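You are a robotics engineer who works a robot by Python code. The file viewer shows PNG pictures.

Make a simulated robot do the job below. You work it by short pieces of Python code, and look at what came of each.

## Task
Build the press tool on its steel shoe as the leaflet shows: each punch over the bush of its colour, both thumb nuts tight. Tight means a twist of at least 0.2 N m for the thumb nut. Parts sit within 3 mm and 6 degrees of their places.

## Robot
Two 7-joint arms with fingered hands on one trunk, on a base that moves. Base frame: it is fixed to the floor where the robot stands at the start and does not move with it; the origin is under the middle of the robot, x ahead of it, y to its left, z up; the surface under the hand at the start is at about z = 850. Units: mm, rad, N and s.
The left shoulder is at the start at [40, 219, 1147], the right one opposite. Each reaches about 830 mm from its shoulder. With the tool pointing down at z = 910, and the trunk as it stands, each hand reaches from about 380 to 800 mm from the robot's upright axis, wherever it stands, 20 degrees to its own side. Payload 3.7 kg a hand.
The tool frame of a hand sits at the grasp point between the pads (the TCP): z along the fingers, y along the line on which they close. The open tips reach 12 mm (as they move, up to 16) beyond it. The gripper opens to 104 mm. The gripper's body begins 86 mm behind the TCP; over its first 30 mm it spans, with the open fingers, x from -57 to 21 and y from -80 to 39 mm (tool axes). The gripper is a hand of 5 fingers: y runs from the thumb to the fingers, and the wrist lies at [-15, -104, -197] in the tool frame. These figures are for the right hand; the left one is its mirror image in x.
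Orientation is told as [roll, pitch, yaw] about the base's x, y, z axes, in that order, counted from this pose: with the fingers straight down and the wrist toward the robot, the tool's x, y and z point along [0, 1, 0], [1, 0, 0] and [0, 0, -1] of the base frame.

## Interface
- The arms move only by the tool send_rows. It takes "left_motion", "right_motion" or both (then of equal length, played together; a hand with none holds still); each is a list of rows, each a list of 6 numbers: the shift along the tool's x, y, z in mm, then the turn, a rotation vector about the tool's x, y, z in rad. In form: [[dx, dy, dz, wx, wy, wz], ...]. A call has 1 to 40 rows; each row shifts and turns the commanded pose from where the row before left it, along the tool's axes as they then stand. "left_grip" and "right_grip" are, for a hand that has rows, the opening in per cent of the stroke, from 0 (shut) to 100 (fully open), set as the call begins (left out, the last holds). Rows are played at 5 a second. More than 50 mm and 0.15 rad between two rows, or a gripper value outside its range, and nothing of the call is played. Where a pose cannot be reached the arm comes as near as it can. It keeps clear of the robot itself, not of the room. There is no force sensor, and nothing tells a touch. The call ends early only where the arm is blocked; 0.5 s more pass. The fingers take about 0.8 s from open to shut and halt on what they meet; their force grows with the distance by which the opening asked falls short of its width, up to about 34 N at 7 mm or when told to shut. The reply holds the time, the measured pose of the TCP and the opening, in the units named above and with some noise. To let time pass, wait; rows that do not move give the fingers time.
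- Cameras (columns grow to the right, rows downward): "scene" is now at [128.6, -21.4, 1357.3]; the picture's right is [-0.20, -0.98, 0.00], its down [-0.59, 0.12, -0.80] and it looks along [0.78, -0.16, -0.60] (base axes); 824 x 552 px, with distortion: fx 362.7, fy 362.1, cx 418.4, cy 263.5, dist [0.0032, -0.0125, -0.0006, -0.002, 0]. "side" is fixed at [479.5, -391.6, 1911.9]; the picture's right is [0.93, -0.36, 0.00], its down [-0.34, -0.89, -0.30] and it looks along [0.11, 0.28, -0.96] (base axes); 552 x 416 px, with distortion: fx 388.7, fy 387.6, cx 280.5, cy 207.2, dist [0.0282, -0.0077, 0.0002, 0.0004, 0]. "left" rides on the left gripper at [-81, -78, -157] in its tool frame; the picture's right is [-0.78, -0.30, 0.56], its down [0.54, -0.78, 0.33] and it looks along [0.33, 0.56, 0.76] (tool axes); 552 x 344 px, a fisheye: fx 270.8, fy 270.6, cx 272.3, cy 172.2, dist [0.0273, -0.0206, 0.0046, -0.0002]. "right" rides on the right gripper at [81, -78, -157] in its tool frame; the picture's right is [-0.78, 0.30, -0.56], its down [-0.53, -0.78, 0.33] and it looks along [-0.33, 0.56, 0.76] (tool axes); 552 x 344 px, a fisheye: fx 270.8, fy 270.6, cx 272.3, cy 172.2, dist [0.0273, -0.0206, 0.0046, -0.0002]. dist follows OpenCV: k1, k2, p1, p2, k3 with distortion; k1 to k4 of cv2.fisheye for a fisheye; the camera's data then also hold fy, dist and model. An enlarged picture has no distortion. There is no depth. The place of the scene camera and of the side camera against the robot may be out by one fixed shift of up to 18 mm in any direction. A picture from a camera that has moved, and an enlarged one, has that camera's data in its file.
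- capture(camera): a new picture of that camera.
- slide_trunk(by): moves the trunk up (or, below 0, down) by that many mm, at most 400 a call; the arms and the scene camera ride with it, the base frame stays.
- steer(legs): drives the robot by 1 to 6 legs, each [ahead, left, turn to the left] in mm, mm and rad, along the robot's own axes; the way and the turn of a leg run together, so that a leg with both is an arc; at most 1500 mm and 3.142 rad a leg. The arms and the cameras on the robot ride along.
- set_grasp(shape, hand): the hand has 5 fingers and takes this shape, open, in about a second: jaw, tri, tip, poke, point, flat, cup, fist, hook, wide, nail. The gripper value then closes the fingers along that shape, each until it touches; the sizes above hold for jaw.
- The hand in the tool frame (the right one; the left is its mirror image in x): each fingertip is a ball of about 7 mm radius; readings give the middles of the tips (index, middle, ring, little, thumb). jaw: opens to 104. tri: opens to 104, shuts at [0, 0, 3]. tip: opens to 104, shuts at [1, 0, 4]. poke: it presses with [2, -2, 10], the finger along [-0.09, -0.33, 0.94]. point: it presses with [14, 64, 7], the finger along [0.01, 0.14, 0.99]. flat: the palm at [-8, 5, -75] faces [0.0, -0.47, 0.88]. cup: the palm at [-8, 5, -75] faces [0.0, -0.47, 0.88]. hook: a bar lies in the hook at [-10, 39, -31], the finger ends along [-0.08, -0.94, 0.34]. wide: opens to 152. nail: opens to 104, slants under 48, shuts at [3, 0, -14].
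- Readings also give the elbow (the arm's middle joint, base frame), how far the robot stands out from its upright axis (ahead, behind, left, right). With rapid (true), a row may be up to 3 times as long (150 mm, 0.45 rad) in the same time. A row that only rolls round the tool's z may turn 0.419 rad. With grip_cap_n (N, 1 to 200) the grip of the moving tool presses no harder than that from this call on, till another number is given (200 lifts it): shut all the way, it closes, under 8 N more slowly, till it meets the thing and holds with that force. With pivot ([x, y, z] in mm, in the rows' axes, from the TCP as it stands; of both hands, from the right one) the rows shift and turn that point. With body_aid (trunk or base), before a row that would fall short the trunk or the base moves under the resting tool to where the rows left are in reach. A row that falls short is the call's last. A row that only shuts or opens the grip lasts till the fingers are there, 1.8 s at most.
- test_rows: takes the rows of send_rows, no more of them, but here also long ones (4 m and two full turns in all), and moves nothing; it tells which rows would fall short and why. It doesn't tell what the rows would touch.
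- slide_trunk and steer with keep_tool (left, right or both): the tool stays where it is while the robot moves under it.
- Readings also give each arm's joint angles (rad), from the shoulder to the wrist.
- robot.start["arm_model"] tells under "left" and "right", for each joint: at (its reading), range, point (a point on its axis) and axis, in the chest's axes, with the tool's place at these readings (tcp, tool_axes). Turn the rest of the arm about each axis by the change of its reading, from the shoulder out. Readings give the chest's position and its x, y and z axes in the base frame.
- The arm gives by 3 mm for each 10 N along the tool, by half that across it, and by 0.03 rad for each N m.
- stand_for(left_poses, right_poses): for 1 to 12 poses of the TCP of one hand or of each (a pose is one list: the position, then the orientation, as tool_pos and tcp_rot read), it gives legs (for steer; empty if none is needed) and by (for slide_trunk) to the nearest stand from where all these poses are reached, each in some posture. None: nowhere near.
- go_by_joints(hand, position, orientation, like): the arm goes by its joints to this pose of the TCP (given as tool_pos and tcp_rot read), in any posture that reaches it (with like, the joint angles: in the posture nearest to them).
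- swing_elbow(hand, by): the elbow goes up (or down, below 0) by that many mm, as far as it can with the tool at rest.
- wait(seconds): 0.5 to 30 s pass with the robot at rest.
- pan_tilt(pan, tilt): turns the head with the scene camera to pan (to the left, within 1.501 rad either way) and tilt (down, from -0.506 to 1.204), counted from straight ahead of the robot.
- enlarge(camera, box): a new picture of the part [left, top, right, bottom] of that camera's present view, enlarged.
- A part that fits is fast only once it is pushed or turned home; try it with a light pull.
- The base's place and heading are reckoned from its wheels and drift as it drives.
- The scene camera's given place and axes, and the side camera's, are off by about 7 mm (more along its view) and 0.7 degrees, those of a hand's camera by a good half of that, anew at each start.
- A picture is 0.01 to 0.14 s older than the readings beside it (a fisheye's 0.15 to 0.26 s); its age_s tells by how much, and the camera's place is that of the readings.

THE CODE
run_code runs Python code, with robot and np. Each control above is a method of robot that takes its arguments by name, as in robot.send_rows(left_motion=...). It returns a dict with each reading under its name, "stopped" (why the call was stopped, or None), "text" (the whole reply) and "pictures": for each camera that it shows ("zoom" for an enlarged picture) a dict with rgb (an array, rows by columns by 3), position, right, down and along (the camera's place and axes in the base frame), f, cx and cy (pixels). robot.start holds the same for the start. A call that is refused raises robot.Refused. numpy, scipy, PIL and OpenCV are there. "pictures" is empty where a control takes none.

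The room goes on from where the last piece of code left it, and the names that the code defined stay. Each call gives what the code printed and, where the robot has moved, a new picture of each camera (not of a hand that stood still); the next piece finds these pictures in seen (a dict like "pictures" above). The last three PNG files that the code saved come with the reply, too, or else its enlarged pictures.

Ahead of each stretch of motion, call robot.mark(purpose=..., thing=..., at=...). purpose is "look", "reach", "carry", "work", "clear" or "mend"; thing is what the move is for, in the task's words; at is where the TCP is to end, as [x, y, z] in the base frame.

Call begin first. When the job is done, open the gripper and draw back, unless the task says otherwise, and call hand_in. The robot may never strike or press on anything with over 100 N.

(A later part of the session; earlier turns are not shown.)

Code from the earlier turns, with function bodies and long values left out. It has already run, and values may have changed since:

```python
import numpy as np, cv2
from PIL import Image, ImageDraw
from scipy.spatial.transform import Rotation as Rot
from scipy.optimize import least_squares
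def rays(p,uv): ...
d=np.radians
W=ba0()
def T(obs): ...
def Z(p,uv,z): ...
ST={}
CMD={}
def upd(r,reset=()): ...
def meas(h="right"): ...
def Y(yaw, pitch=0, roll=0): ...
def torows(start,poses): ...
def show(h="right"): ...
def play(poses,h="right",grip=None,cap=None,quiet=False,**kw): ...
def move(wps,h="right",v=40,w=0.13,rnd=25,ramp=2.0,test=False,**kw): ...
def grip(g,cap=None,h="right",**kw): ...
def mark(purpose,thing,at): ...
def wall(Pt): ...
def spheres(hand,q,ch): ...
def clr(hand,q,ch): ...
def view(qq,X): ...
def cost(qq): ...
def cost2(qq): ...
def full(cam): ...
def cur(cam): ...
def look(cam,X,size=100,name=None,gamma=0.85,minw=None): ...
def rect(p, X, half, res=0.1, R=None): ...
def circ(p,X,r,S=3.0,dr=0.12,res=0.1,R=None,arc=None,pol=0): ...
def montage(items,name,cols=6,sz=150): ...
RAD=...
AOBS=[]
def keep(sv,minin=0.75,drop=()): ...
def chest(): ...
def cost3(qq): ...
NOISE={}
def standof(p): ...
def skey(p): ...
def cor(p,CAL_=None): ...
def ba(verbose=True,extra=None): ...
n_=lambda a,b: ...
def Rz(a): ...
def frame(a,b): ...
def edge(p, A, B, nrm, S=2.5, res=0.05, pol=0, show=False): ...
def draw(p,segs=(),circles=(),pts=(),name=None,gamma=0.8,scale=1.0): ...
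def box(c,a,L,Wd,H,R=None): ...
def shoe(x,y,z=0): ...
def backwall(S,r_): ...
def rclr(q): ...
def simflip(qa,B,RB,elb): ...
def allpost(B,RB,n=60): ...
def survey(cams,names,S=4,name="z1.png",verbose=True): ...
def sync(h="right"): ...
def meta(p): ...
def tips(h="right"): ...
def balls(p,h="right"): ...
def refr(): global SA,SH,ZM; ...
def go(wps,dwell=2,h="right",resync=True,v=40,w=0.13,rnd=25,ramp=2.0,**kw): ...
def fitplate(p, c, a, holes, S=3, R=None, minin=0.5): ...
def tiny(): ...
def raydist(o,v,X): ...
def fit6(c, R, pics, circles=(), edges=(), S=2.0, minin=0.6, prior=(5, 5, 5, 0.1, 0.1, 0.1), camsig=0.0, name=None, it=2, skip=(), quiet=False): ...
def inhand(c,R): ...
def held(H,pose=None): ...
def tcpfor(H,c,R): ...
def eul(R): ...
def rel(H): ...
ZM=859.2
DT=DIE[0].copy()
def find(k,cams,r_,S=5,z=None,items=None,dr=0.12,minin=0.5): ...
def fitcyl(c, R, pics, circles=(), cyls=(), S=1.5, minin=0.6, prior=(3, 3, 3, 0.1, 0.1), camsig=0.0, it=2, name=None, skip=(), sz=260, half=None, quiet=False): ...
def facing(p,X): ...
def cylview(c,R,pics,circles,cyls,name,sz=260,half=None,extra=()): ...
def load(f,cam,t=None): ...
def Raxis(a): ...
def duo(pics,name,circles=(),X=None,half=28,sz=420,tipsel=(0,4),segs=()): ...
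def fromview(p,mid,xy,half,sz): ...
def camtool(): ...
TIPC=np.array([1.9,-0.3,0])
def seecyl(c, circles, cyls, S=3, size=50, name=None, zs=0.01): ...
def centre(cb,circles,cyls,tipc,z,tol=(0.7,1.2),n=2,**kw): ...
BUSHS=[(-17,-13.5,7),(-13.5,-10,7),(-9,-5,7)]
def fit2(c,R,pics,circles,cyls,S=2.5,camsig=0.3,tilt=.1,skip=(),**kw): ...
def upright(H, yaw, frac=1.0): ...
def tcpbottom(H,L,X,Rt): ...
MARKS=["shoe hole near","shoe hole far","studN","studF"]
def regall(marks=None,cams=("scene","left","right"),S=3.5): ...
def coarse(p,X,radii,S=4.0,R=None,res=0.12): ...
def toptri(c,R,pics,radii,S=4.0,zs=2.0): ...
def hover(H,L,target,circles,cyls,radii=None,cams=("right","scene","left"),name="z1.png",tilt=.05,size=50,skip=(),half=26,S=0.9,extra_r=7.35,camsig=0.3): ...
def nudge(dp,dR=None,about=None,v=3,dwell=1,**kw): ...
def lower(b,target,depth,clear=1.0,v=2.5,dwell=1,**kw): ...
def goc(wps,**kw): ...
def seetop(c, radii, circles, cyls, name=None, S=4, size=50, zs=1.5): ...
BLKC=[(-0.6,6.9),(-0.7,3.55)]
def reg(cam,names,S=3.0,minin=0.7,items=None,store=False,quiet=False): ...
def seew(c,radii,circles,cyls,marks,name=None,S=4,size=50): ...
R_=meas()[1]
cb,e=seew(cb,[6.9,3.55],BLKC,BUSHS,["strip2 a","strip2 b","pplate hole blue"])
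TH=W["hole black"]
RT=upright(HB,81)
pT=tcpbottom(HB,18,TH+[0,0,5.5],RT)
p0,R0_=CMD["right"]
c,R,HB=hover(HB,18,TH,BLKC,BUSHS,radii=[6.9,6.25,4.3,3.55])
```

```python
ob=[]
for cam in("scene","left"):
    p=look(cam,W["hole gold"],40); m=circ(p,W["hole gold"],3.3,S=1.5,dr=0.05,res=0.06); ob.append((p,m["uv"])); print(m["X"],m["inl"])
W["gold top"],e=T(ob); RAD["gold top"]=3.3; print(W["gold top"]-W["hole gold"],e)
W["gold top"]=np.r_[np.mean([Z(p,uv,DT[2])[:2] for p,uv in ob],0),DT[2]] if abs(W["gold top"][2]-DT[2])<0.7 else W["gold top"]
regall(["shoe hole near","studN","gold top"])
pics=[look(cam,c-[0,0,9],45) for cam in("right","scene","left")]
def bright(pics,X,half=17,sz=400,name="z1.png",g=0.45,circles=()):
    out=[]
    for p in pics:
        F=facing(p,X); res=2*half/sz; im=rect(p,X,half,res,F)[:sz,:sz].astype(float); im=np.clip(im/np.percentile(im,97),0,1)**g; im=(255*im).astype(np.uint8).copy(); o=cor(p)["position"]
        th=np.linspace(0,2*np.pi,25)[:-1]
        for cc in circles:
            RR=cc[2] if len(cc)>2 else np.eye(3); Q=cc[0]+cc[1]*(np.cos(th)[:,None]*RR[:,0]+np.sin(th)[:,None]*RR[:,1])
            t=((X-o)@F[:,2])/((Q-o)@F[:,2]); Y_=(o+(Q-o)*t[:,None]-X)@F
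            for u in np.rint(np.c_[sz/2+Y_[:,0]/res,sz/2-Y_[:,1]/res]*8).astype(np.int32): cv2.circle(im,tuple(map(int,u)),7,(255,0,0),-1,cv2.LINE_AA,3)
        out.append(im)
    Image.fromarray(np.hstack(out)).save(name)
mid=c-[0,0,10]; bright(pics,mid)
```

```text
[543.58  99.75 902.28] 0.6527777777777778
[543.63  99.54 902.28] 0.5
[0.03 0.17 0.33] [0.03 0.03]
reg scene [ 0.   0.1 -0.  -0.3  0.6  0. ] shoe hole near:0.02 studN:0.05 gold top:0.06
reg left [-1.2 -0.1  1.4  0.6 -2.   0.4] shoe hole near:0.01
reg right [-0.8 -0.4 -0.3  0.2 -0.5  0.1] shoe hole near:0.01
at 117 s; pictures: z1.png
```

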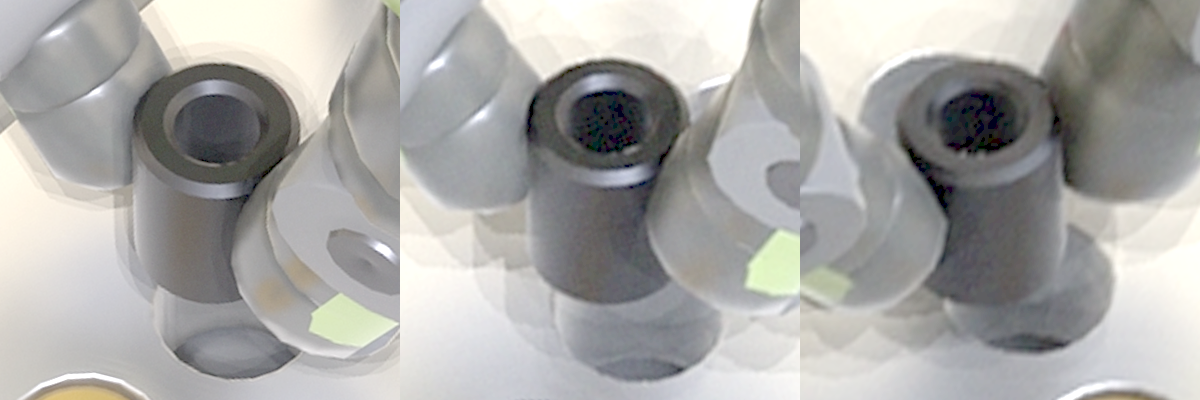

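```python
def lift(p,top=110,g=0.5):
    q=dict(p); q["rgb"]=(255*np.clip(p["rgb"]/top,0,1)**g).astype(np.uint8); return q
RAD["gold top"]=6.3
def regall(marks=None,cams=("scene","left","right"),S=3.5,minin=0.6):
    for cam in cams: reg(cam,marks or MARKS,S=S,minin=minin)
DM=["shoe hole near","studN","gold top"]; regall(DM)
X,e=T([(p,fromview(p,mid,u,17,400)) for p,u in zip(pics,[(215,121),(205,112),(179,118)])]); print(X,e)
BLKC=[(0,4.3),(0,6.25)]
pb=[lift(p) for p in pics]
c,R=fitcyl(X,np.eye(3),pb,BLKC,BUSHS,S=0.7,camsig=0.3,prior=(.3,.3,.4,.05,.05),minin=0.45)
b=c-18*R[:,2]; print(b-TH); bright(pics,mid,sz=300,circles=[(c,4.3,R),(c-17.25*R[:,2],7,R),(TH,7.35)])
```

```text
reg scene [ 0.1  0.1  0.  -0.2  0.3 -0.3] shoe hole near:0.01 studN:0.01
reg left [-0.5  0.3  2.1  0.8 -1.8  0.6] shoe hole near:0.04 studN:0.04
reg right [-0.8 -0.4 -0.3  0.2 -0.5  0.1] shoe hole near:0.01
[565.28  99.63 926.38] [0.15 0.16 0.02]
cyl c [565.    99.73 926.15] axis deg [-1.47  0.54] sd [0.21 0.13 0.32] [0.6  1.01] 0.c0:0.16(r4.1) 0.c1:0.44(r6.6) 0.s0+:-0.17 0.s1+:-0.03 0.s2+:0.18 0.s2-:0.27 1.c0:0.25(r4.1) 1.c1:0.60(r6.6) 1.s0+:0.27 1.s1+:0.02 1.s1-:-0.11 1.s2+:0.09 1.s2-:0.26 2.c0:0.59(r4.0) 2.c1:0.41(r6.6) 2.s0+:-0.12 2.s0-:-0.02 2.s1+:-0.17 2.s1-:-0.06 2.s2-:-0.17
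[2.42 3.67 5.88]
at 117 s; pictures: z1.png
```

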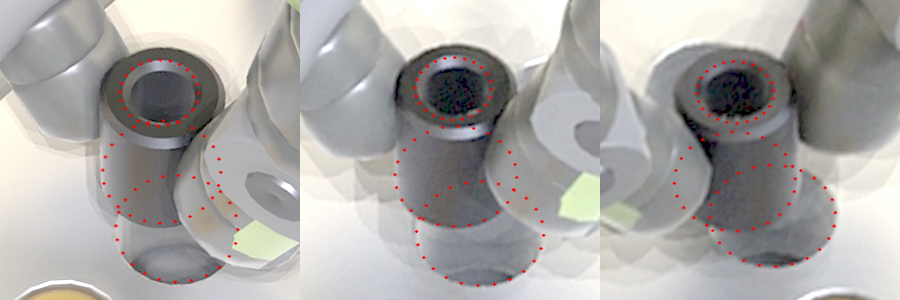

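```python
def again(c,R,L,target,circles,cyls,radii,cams=("right","scene","left"),dark=False,name="z1.png",size=45,half=17,tr=7.35,rb=7,tilt=.03,S=2.5):
    pics=[look(cam,c-R[:,2]*L/2,size) for cam in cams]; pb=[lift(p) for p in pics] if dark else pics
    X=toptri(c,R,pb,radii,S=S,zs=1.2)
    c,R=fitcyl(X,R,pb,circles,cyls,S=0.7,camsig=0.3,prior=(.3,.3,.4,tilt,tilt),minin=0.45,quiet=True)
    b=c-L*R[:,2]; print("  bottom minus target",b-target,"tilt",np.degrees(R[:2,2]))
    if name: bright(pics,c-R[:,2]*L*0.55,half=half,sz=280,g=0.45 if dark else 0.8,name=name,circles=[(c+R[:,2]*circles[0][0],circles[0][1],R),(c-(L-.75)*R[:,2],rb,R),(target,tr)])
    return c,R,b
dp=TH+[0,0,2]-b; nudge(dp); regall(DM)
c,R,b=again(c+dp,R,18,TH,BLKC,BUSHS,[6.8,4.2,3.5],dark=True)
```

```text
right t 117.7 pos [562.4  96.8 920.9] rpy [ 1.03  2.29 81.02] err [-1.08  2.9   1.43] [-0.02 -0.11 -0.  ] w 13.7 elb [520.6, -291.1, 1146.6] q [ 1.19  0.87 -1.42  1.9   1.25 -0.91  0.1 ]
reg scene [ 0.1  0.1  0.  -0.3  0.4 -0.3] shoe hole near:0.01 studN:0.01
reg left [-1.3 -0.1  1.4  0.6 -2.1  0.4] shoe hole near:0.01
reg right [ 1.4 -1.6  0.6  0.7  0.8  0.3] shoe hole near:0.01
  top [562.36  96.92 923.03] moved [-0.23  0.86  0.76] ['0.36/q4', '0.48/q4', '0.84/q4']
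  bottom minus target [-0.92  1.51  3.22] tilt [ 1.04 -0.41]
at 118 s; pictures: scene, right, side, z1.png
```

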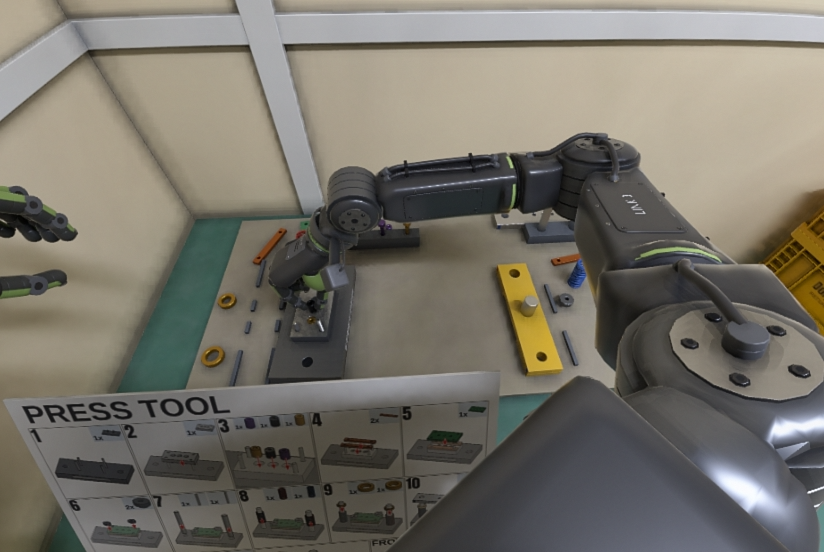

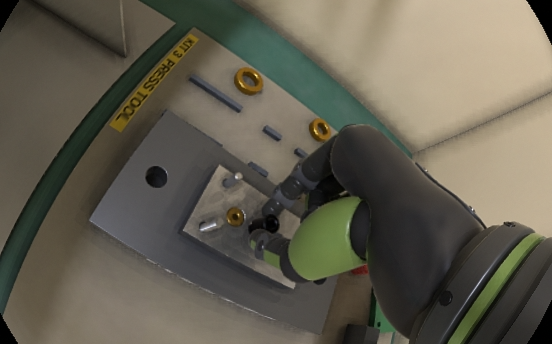

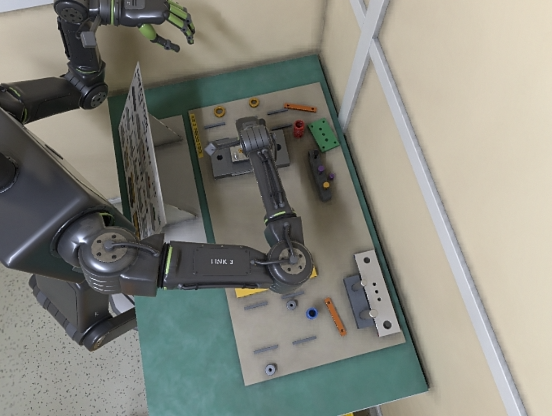

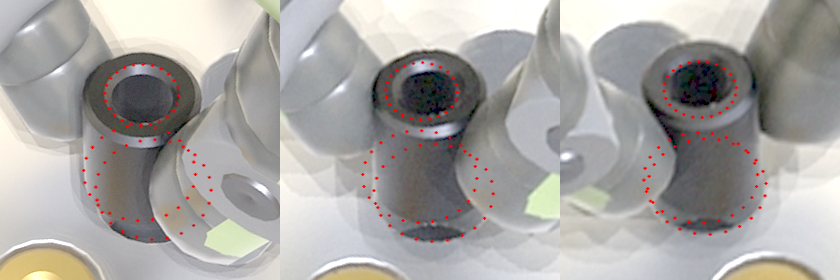

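```python
def reg(cam,names,S=3.5,minin=0.6,quiet=False):
    ob={}; b=cur(cam); NOISE.pop(skey(b),None); pics={}
    sg=np.array([.6,.6,.6,1.5,1.5,1.5]) if cam in("scene","side") else np.array([1.2,1.2,1.2,2,2,2])
    def res(x):
        NOISE[skey(b)]=x*[1,1,1,.001,.001,.001]; out=[]
        for k,(p,uv) in ob.items():
            q=cor(p); out.extend(np.cross(rays(q,uv)[0],W[k]-q["position"])/0.1)
        return np.r_[out,x/sg]
    x=np.zeros(6)
    for ps in (0,1):
        for k in names:
            if k in ob or (ps==0 and RAD[k]<3.4 and any(RAD[j]>=3.4 for j in names)): continue
            if k not in pics: pics[k]=look(cam,W[k],40)
            p=pics[k]
            if p is None: continue
            near=ps==1 and len(ob)>0
            m=circ(p,W[k],RAD[k],S=1.2 if near else S,dr=0.05 if RAD[k]>3 else 0.1,res=0.1 if RAD[k]>3 else 0.07)
            if m["inl"]>=(0.45 if near else max(minin,0.7)): ob[k]=(p,m["uv"])
        if ob: s=least_squares(res,x,loss="cauchy" if ps else "soft_l1",f_scale=2.0); x=s.x; f=res(x)
    if not ob: print("reg",cam,"no marks"); return
    if not quiet: print("reg",cam,x.round(1)," ".join(f"{k}:{np.linalg.norm(f[3*i:3*i+3])*.1:.2f}" for i,k in enumerate(ob)))
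RAD["gold top"]=3.3; W["gold top"]=np.array([543.6,99.62,902.4]); RAD["dowelN"]=2.15; RAD["dowelF"]=2.15
DM=["shoe hole near","studN","dowelN","gold top","studF"]; regall(DM)
c,R,b=again(c+[0,-0.7,0],np.eye(3),18,TH,BLKC,BUSHS,[6.8,4.2,3.5],dark=True,S=1.5)
```

```text
reg scene [ 0.   0.2  0.1 -0.3  0.7  0.1] shoe hole near:0.06 studN:0.11 dowelN:0.22 gold top:0.07
reg left [ 0.6  0.4  0.2  0.4 -7.6 -0.6] shoe hole near:0.20 studN:0.08 dowelN:0.20 gold top:0.16 studF:0.24
reg right [ 2.2 -1.6 -0.4  0.7 -0.9  0.8] shoe hole near:0.04 studN:0.05 dowelN:0.15 gold top:0.08 studF:0.08
  top [562.79  96.93 923.08] moved [ 0.33  0.35 -0.42] ['0.23/q3', '0.46/q3', '0.23/q3']
  bottom minus target [-0.68  1.6   3.49] tilt [ 1.82 -1.22]
at 118 s; pictures: z1.png
```

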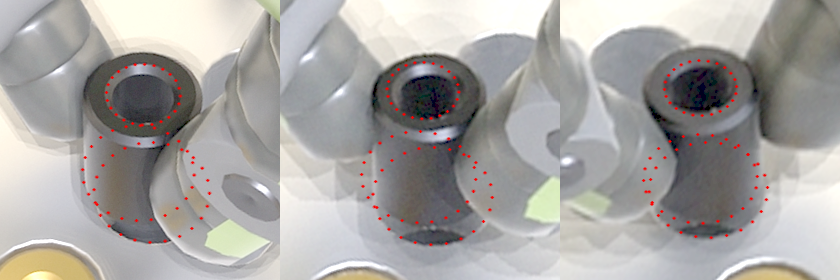

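```python
r=upd(robot.wait(seconds=0.5)); regall(DM)
c,R,b=again(c+[0,-0.7,0],np.eye(3),18,TH,BLKC,BUSHS,[6.8,4.2,3.5],dark=True,S=1.8)
```

```text
reg scene [ 0.   0.1  0.  -0.1  0.5 -0.4] shoe hole near:0.02 studN:0.05 dowelN:0.12 gold top:0.10
reg left [-0.   0.6  2.3  1.1 -2.4  0.6] shoe hole near:0.06 studN:0.01 dowelN:0.32 gold top:0.09
reg right [ 1.8 -0.5  0.9  1.5 -1.4 -1.3] shoe hole near:0.15 studN:0.03 dowelN:0.10 gold top:0.20 studF:0.49
  top [562.82  96.28 923.25] moved [-0.12 -0.13 -0.5 ] ['0.04/q4', '0.07/q3', '0.06/q3']
  bottom minus target [-0.62  0.11  3.48] tilt [1.64 1.13]
at 118 s; pictures: scene, side, z1.png
```

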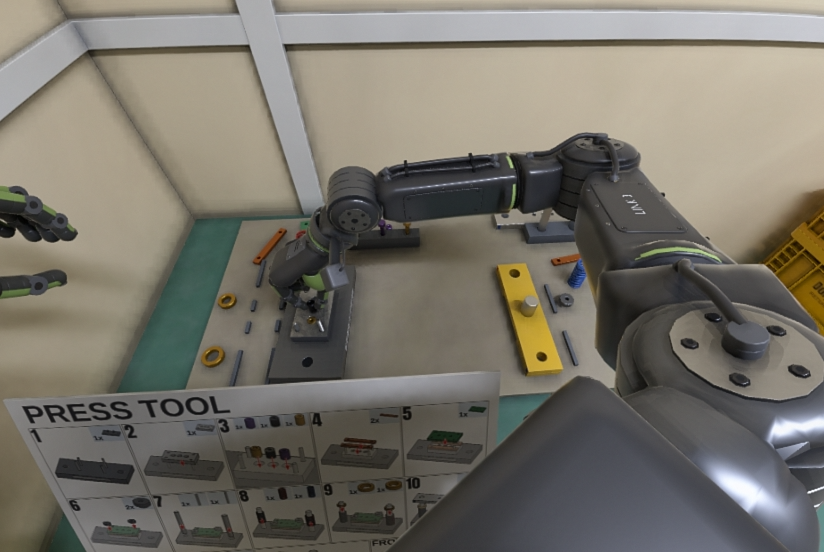

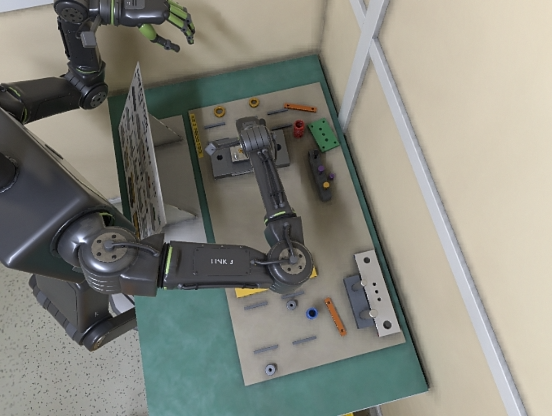

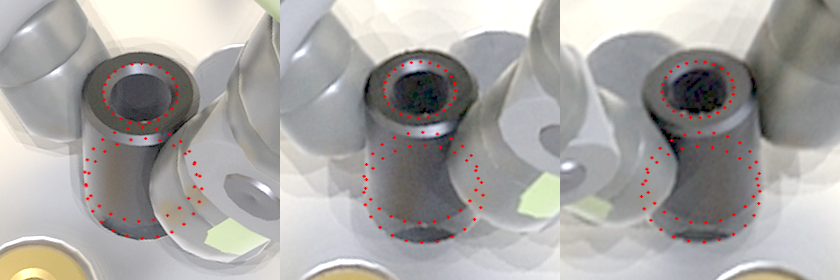

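```python
b2=b+[0.25,0.1,0]; lower(b2,TH,3.6,dwell=2); regall(DM)
c,R,b=again(c+(TH-b2)+[0,0,-3.6],R,18,TH,BLKC,BUSHS[2:],[6.8,4.2,3.5],dark=True,name=None)
if b[2]-TH[2]<-2.0 and np.linalg.norm((b-TH)[:2])<1.3:
    mark("clear","black bush",meas()[0]+[0,0,45]); r=grip(25)
pics=[look(cam,TH,50) for cam in("right","scene","left")]; bright(pics,TH+[0,0,4],half=22,sz=280,g=0.6)
pp_=look("scene",W["purple bush"],90,"z2.png")
```

```text
right t 119.7 pos [564.3  97.1 913.8] rpy [ 0.97  2.18 81.02] err [0.45 3.41 1.41] [ 0.09 -0.19  0.  ] w 12.5 elb [522.3, -294.6, 1143.8] q [ 1.18  0.86 -1.43  1.89  1.24 -0.9   0.09]
reg scene [ 0.   0.1  0.  -0.1  0.5 -0.2] shoe hole near:0.03 studN:0.04 dowelN:0.11 gold top:0.09
reg left [ 0.4  0.2  1.4  1.2 -4.5  1. ] shoe hole near:0.05 studN:0.04 dowelN:0.17 gold top:0.15
reg right [-0.2 -1.6 -0.7 -1.1  1.1  1.5] shoe hole near:0.03 studN:0.14 dowelN:0.24 gold top:0.06 studF:0.97
  top [564.17  95.79 916.64] moved [ 0.85 -0.35 -0.03] ['0.09/q4', '0.04/q5', '0.04/q4']
  bottom minus target [ 1.19 -0.86 -3.28] tilt [1.75 2.  ]
at 120 s; pictures: scene, right, side, z1.png, z2.png
```

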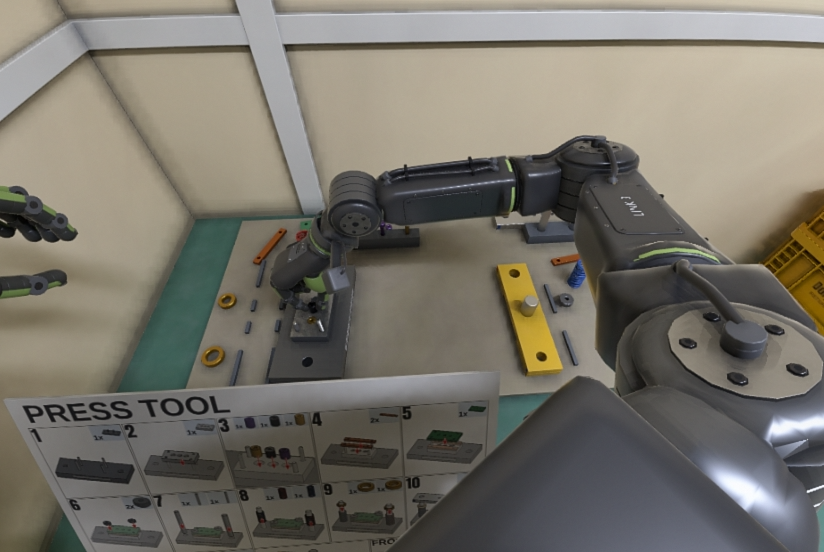

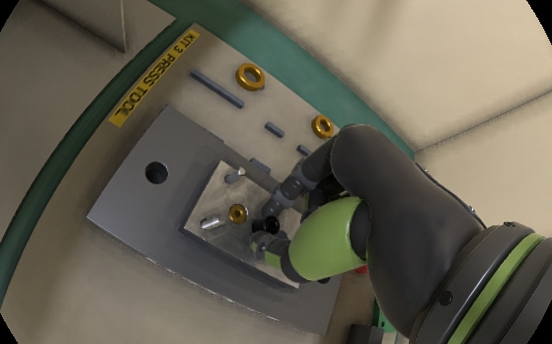

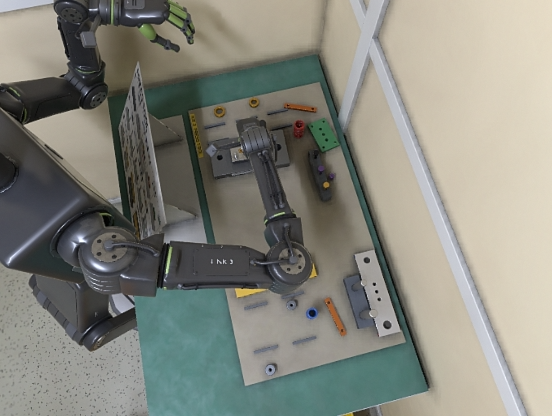

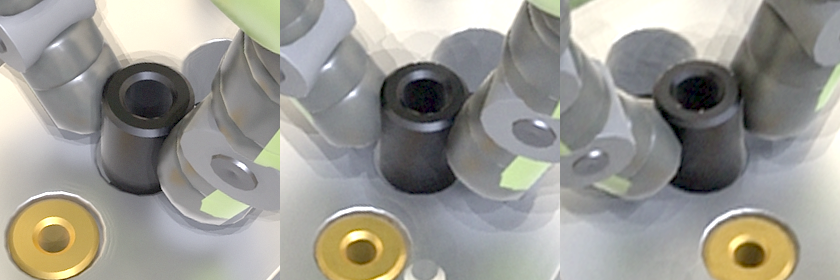

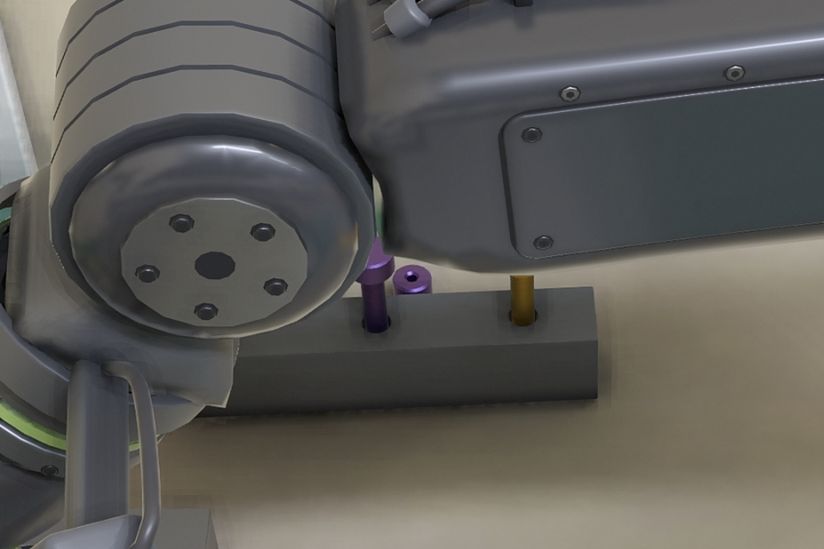

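```python
mark("clear","black bush",meas()[0]+[0,0,45]); r=grip(25)
regall(["shoe hole near","studN","dowelN"])
pics=[look(cam,TH,60) for cam in("right","scene","left")]; bright(pics,TH+[0,0,4],half=32,sz=280,g=0.6,circles=[(W[k],7.35) for k in("hole gold","hole black","hole purple")])
p=look("side",[760,-50,870],110); reg("side",["pplate hole blue","strip2 a","green mid hole"])
for k,r_,z in (("purple bush",[6.3,2.7],ZM+18),("purple punch",[7.5],924),("gold punch",[7.5],924),("black punch",[7.5],924)):
    X0=np.r_[W[k][:2],z]; X,q_=coarse(look("side",X0,50),X0,r_,7); print(k,X,round(q_,1)); W[k]=X
draw(p,circles=[(W[k],7) for k in("purple bush","purple punch","gold punch","black punch")],name="z2.png")
```

```text
right t 121.0 pos [563.9  96.7 914.1] rpy [ 0.97  2.18 81.02] err [0.05 3.01 1.71] [ 0.09 -0.19  0.  ] w 30.7 elb [522.3, -294.6, 1143.8] q [ 1.18  0.86 -1.42  1.89  1.24 -0.9   0.09]
reg scene [ 0.1  0.1  0.  -0.3  0.5  0.2] shoe hole near:0.03 studN:0.06 dowelN:0.08
reg left [-0.1  0.3  2.8  0.6 -1.2  0.9] shoe hole near:0.07 studN:0.06 dowelN:0.12
reg right [ 0.  -1.5 -0.2  0.3 -0.5  1.2] shoe hole near:0.05 studN:0.04 dowelN:0.08
reg side [ 0.  -0.1  0.1  0.1  0.3  0.2] pplate hole blue:0.03 strip2 a:0.02 green mid hole:0.02
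purple bush [760.47 -57.1  877.2 ] 7.1
purple punch [728.46 -42.29 924.  ] 7.2
gold punch [722.47 -91.22 924.  ] 6.3
black punch [734.12   7.26 924.  ] 6.9
at 121 s; pictures: scene, right, side, z1.png, z2.png
```

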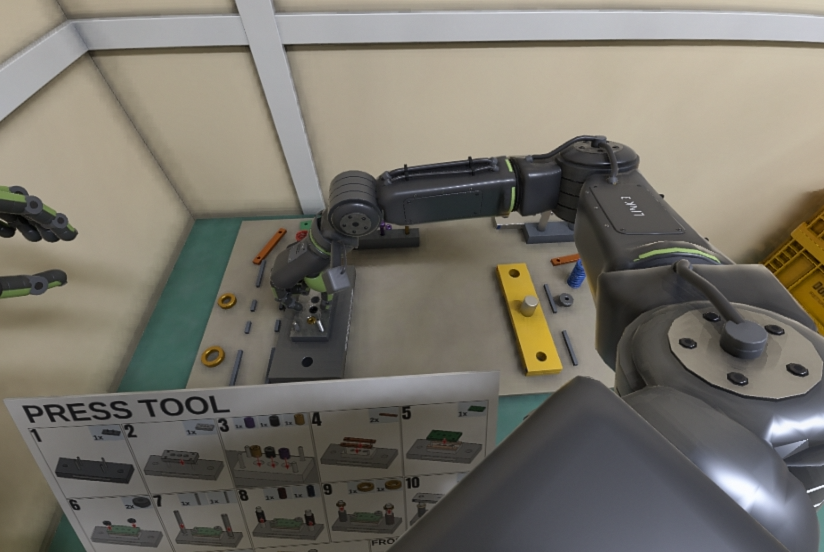

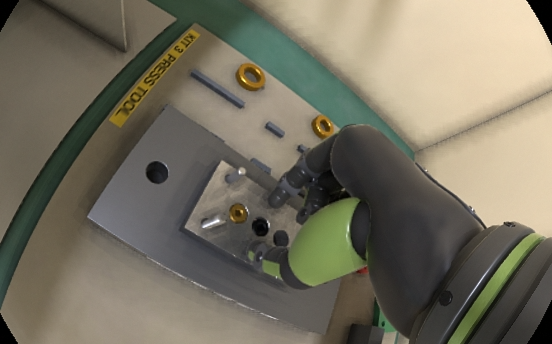

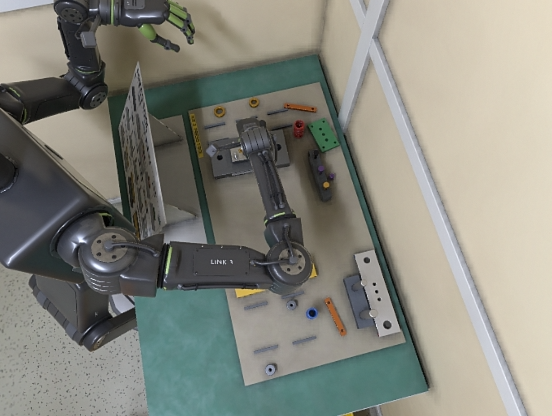

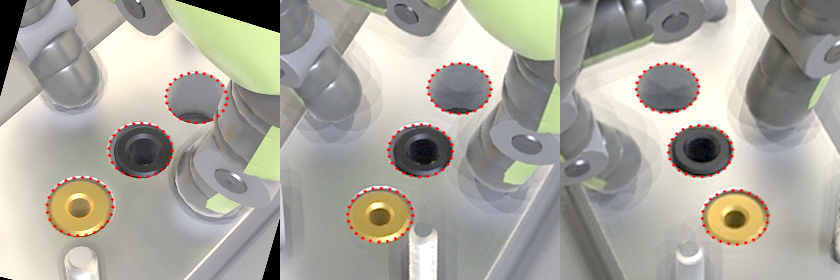

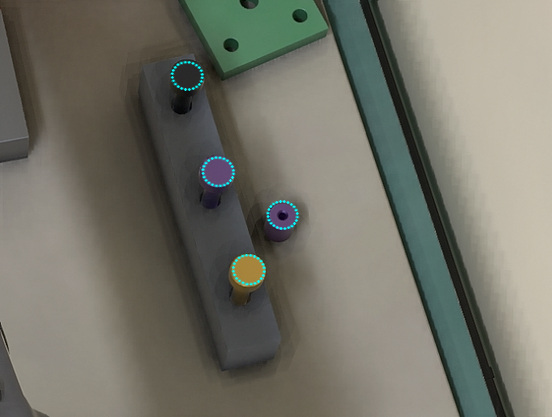

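```python
RG=Y(77); cb=W["purple bush"].copy(); G=cb-RG@TIPC; G[2]=ZM+16.7
p0,R0_=CMD["right"]
off=meas()[0]-p0; print("reading minus command",off)
mark("reach","purple bush",G)
r=goc([(p0+[0,0,50],R0_),(G+[0,0,82]-[0,2,0],RG),(G+[0,-2,34],RG)],v=[25,40,16],rnd=22,dwell=3); print(ST["right_fingertips"])
PURC=[(0,6.25),(0,2.8)]
W["green a"]=W["green mid hole"]+Rz(d(-86))@[20,0,0]; 
cb,e=seew(cb,[6.25,2.8,2.0],PURC,BUSHS,["green mid hole","shoe hole far","gold punch","purple punch"],name="z1.png")
p=look("scene",meas()[0],150,"z2.png")
```

```text
reading minus command [0.05 3.01 1.71]
right t 124.6 pos [762.  -56.2 911.1] rpy [ 0.11  0.   77.01] err [-0.39  3.03  1.2 ] [0.03 0.11 0.01] w 26.8 elb [506.2, -324.2, 1148.6] q [ 1.15  0.97 -1.25  1.2   1.84 -0.98 -0.86]
[[0.4, 21.3, 4.3], [-7.8, -4.2, -47.8], [-25.2, -6.5, -54.7], [-36.2, -7.4, -62.2], [-0.2, -20.5, 2.4]]
reg right [-0.3  1.2  0.4  3.8 -1.5 -2.4] green mid hole:0.04 shoe hole far:0.01 gold punch:0.07 purple punch:0.12
   at [760.86 -57.3  877.2 ] in hand [ 0.84 -1.18 33.08] q 5.2 true-read [ 0.03 -0.2  -0.82]
at 125 s; pictures: scene, right, side, z1.png, z2.png
```

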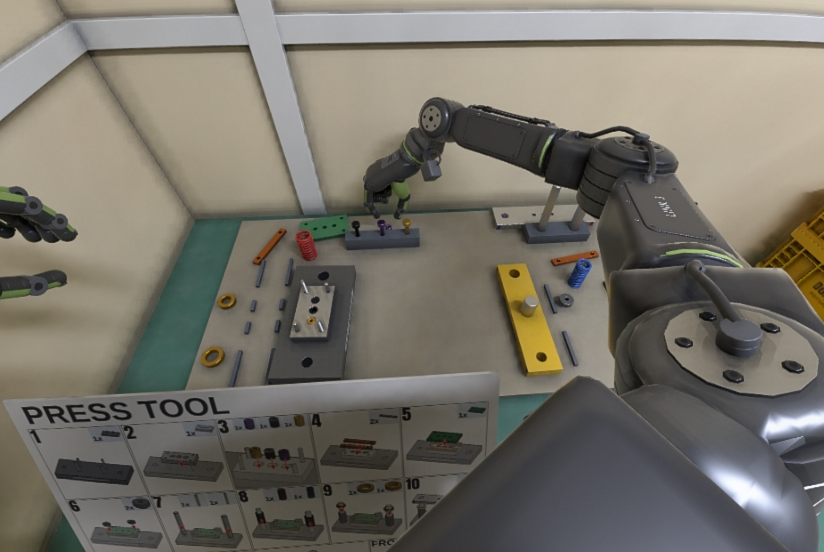

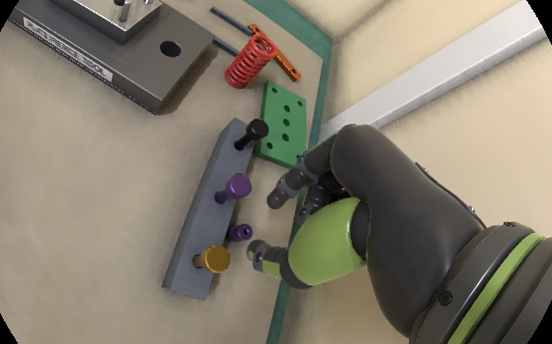

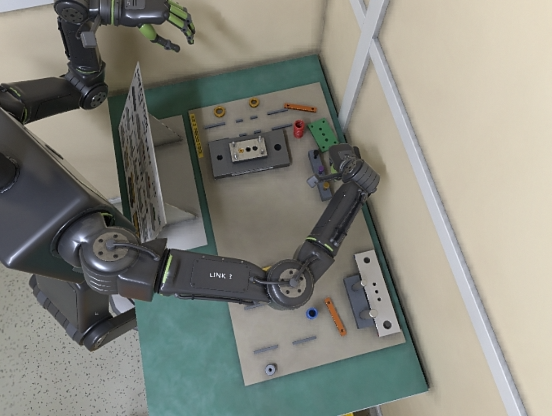

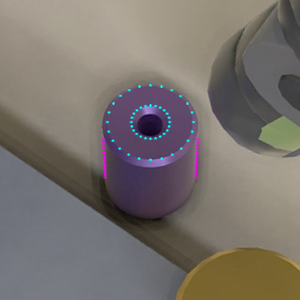

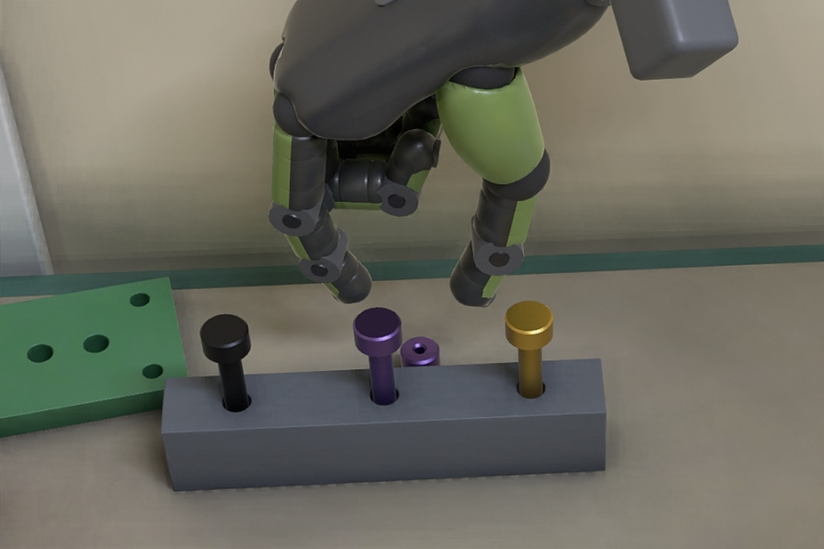

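```python
TG=np.array([1.9,-0.9,-1.0]); R_=meas()[1]
dp=R_@(e-TG); p0,R0_=CMD["right"]
goc([(p0+[dp[0],dp[1],-12],R0_),(p0+dp,R0_)],v=10,dwell=3,rnd=0)
mk=["green mid hole","shoe hole far","gold punch","purple punch"]
cb,e=seew(cb,[6.25,2.8,2.0],PURC,BUSHS,mk)
if abs(e[0]-1.9)>0.8 or abs(e[2]+1)>1.3 or abs(e[1]+0.9)>1.8:
    nudge(R_@(e-TG),dwell=3); cb,e=seew(cb,[6.25,2.8,2.0],PURC,BUSHS,mk)
if abs(e[0]-1.9)<1.0 and e[2]<0.5:
    HB=(e,meas()[1].T); r=grip(0,cap=5); print(ST["right_fingertips"])
    mark("carry","purple bush",W["hole purple"]+[0,0,11])
    nudge([0,0,30],v=10,dwell=1); print(ST["right_fingertips"])
duo([look(cam,meas()[0],50) for cam in("right","scene")],"z1.png",X=meas()[0],sz=280,tipsel=())
```

```text
right t 126.5 pos [764.1 -59.8 876.4] rpy [ 0.11  0.   77.01] err [ 0.81 -0.07  0.58] [0.03 0.11 0.01] w 26.8 elb [504.9, -317.1, 1132.8] q [ 1.08  0.94 -1.23  1.12  1.85 -0.94 -0.93]
reg right [ 0.6 -0.5  0.7  4.8 -1.7 -1.4] green mid hole:0.04 shoe hole far:0.01 gold punch:0.05 purple punch:0.07
   at [761.1  -57.18 877.2 ] in hand [ 3.29  0.19 -0.77] q 5.9 true-read [0.16 1.71 0.02]
right t 127.6 pos [764.  -57.7 876.8] rpy [ 0.11  0.   77.01] err [1.81 0.65 1.21] [0.03 0.11 0.01] w 26.8 elb [504.9, -317.1, 1132.8] q [ 1.08  0.94 -1.23  1.13  1.85 -0.94 -0.93]
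reg right [ 1.   0.4  0.4  2.4 -1.5 -0.4] green mid hole:0.03 shoe hole far:0.02 gold punch:0.05 purple punch:0.10
   at [761.14 -57.23 877.2 ] in hand [ 3.58 -0.72 -0.38] q 5.9 true-read [0.79 0.37 0.01]
at 128 s; pictures: scene, right, side, z1.png
```

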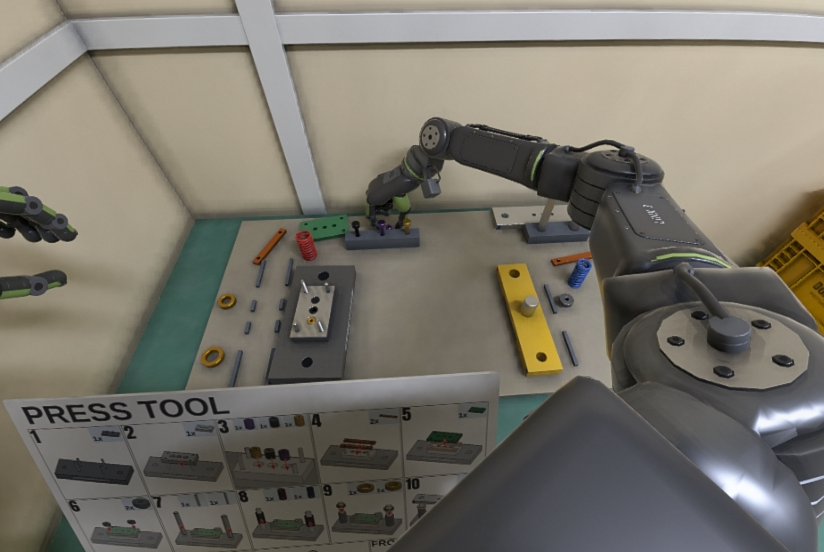

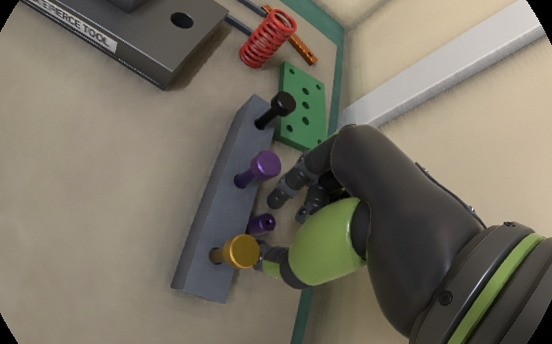

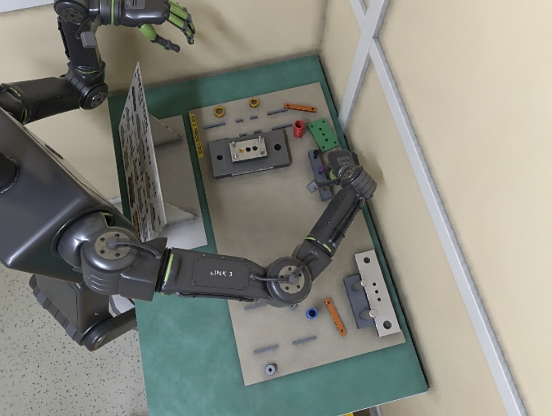

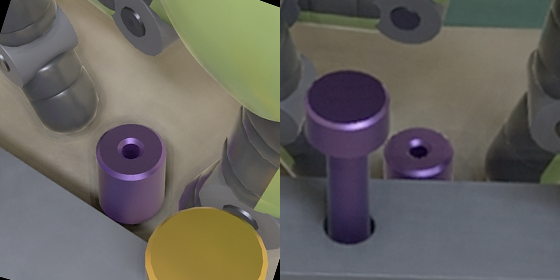

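```python
nudge(R_@(e-TG),dwell=3); cb,e=seew(cb,[6.25,2.8,2.0],PURC,BUSHS,mk)
if abs(e[0]-1.9)<1.0 and e[2]<0.5:
    HB=(e,meas()[1].T); r=grip(0,cap=5); print(ST["right_fingertips"])
    mark("carry","purple bush",W["hole purple"]+[0,0,11])
    nudge([0,0,30],v=10,dwell=1); print(ST["right_fingertips"])
duo([look(cam,meas()[0],50) for cam in("right","scene")],"z1.png",X=meas()[0],sz=280,tipsel=())
```

```text
right t 128.7 pos [759.9 -57.  876.4] rpy [ 0.11  0.   77.01] err [-0.69  0.8   1.42] [0.03 0.11 0.01] w 26.8 elb [507.0, -316.7, 1133.8] q [ 1.07  0.94 -1.24  1.14  1.85 -0.93 -0.92]
reg right [-0.1  0.9  0.3  2.5 -1.1 -2.2] green mid hole:0.10 shoe hole far:0.03 gold punch:0.10 purple punch:0.27
   at [760.9  -57.43 877.2 ] in hand [-0.85  0.02 -1.36] q 5.7 true-read [ 0.16 -0.27 -0.56]
at 129 s; pictures: scene, side, z1.png
```

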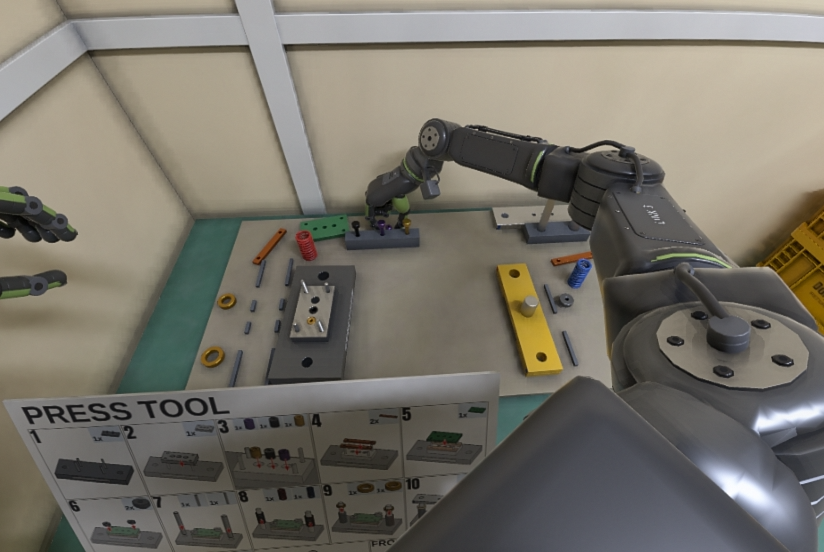

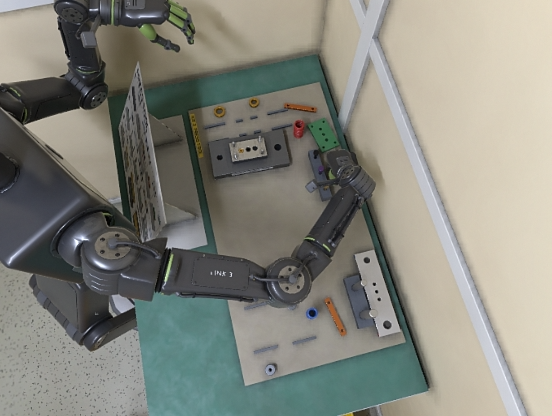

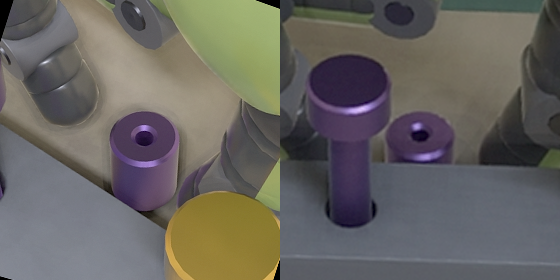

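```python
nudge(R_@np.array([-2.3,0.6,0]),dwell=3); cb,e=seew(cb,[6.25,2.8,2.0],PURC,BUSHS,mk)
if abs(e[0]-1.9)<1.3 and e[2]<0.6:
    HB=(e,meas()[1].T); r=grip(0,cap=5); print(ST["right_fingertips"])
    mark("carry","purple bush",W["hole purple"]+[0,0,11])
    nudge([0,0,30],v=10,dwell=1); print(ST["right_fingertips"])
duo([look(cam,meas()[0],50) for cam in("right","scene")],"z1.png",X=meas()[0],sz=280,tipsel=())
```

```text
right t 129.8 pos [763.9 -55.8 873.9] rpy [ 0.11  0.   77.01] err [ 0.93  1.93 -1.07] [0.03 0.11 0.01] w 26.8 elb [506.1, -314.0, 1132.3] q [ 1.07  0.93 -1.23  1.11  1.85 -0.94 -0.93]
reg right [ 1.7 -1.2 -0.1  2.1 -2.8 -3.7] green mid hole:0.02 shoe hole far:0.04 gold punch:0.06 purple punch:0.05
   at [761.08 -57.24 877.2 ] in hand [ 2.63 -3.63 -2.04] q 5.9 true-read [0.54 1.52 1.25]
right t 131.3 pos [763.9 -56.  873.8] rpy [ 0.11  0.   77.01] err [ 0.93  1.73 -1.17] [0.03 0.11 0.01] w 9.6 elb [506.1, -314.0, 1132.3] q [ 1.07  0.93 -1.23  1.11  1.85 -0.94 -0.93]
[[1.4, 9.9, 3.5], [-7.9, -3.6, -51.4], [-24.6, -7.0, -59.8], [-36.0, -8.0, -64.3], [0.0, -12.4, 3.2]]
right t 132.5 pos [764.4 -57.1 907. ] rpy [ 0.11  0.   77.01] err [1.43 0.63 2.03] [0.03 0.11 0.01] w 5.4 elb [511.7, -319.0, 1149.9] q [ 1.14  0.96 -1.26  1.17  1.85 -0.97 -0.88]
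[[1.4, 9.9, 3.5], [-7.7, -2.9, -56.2], [-25.0, -6.3, -62.9], [-35.5, -6.5, -68.8], [-0.5, -12.1, 2.7]]
at 133 s; pictures: scene, right, side, z1.png
```

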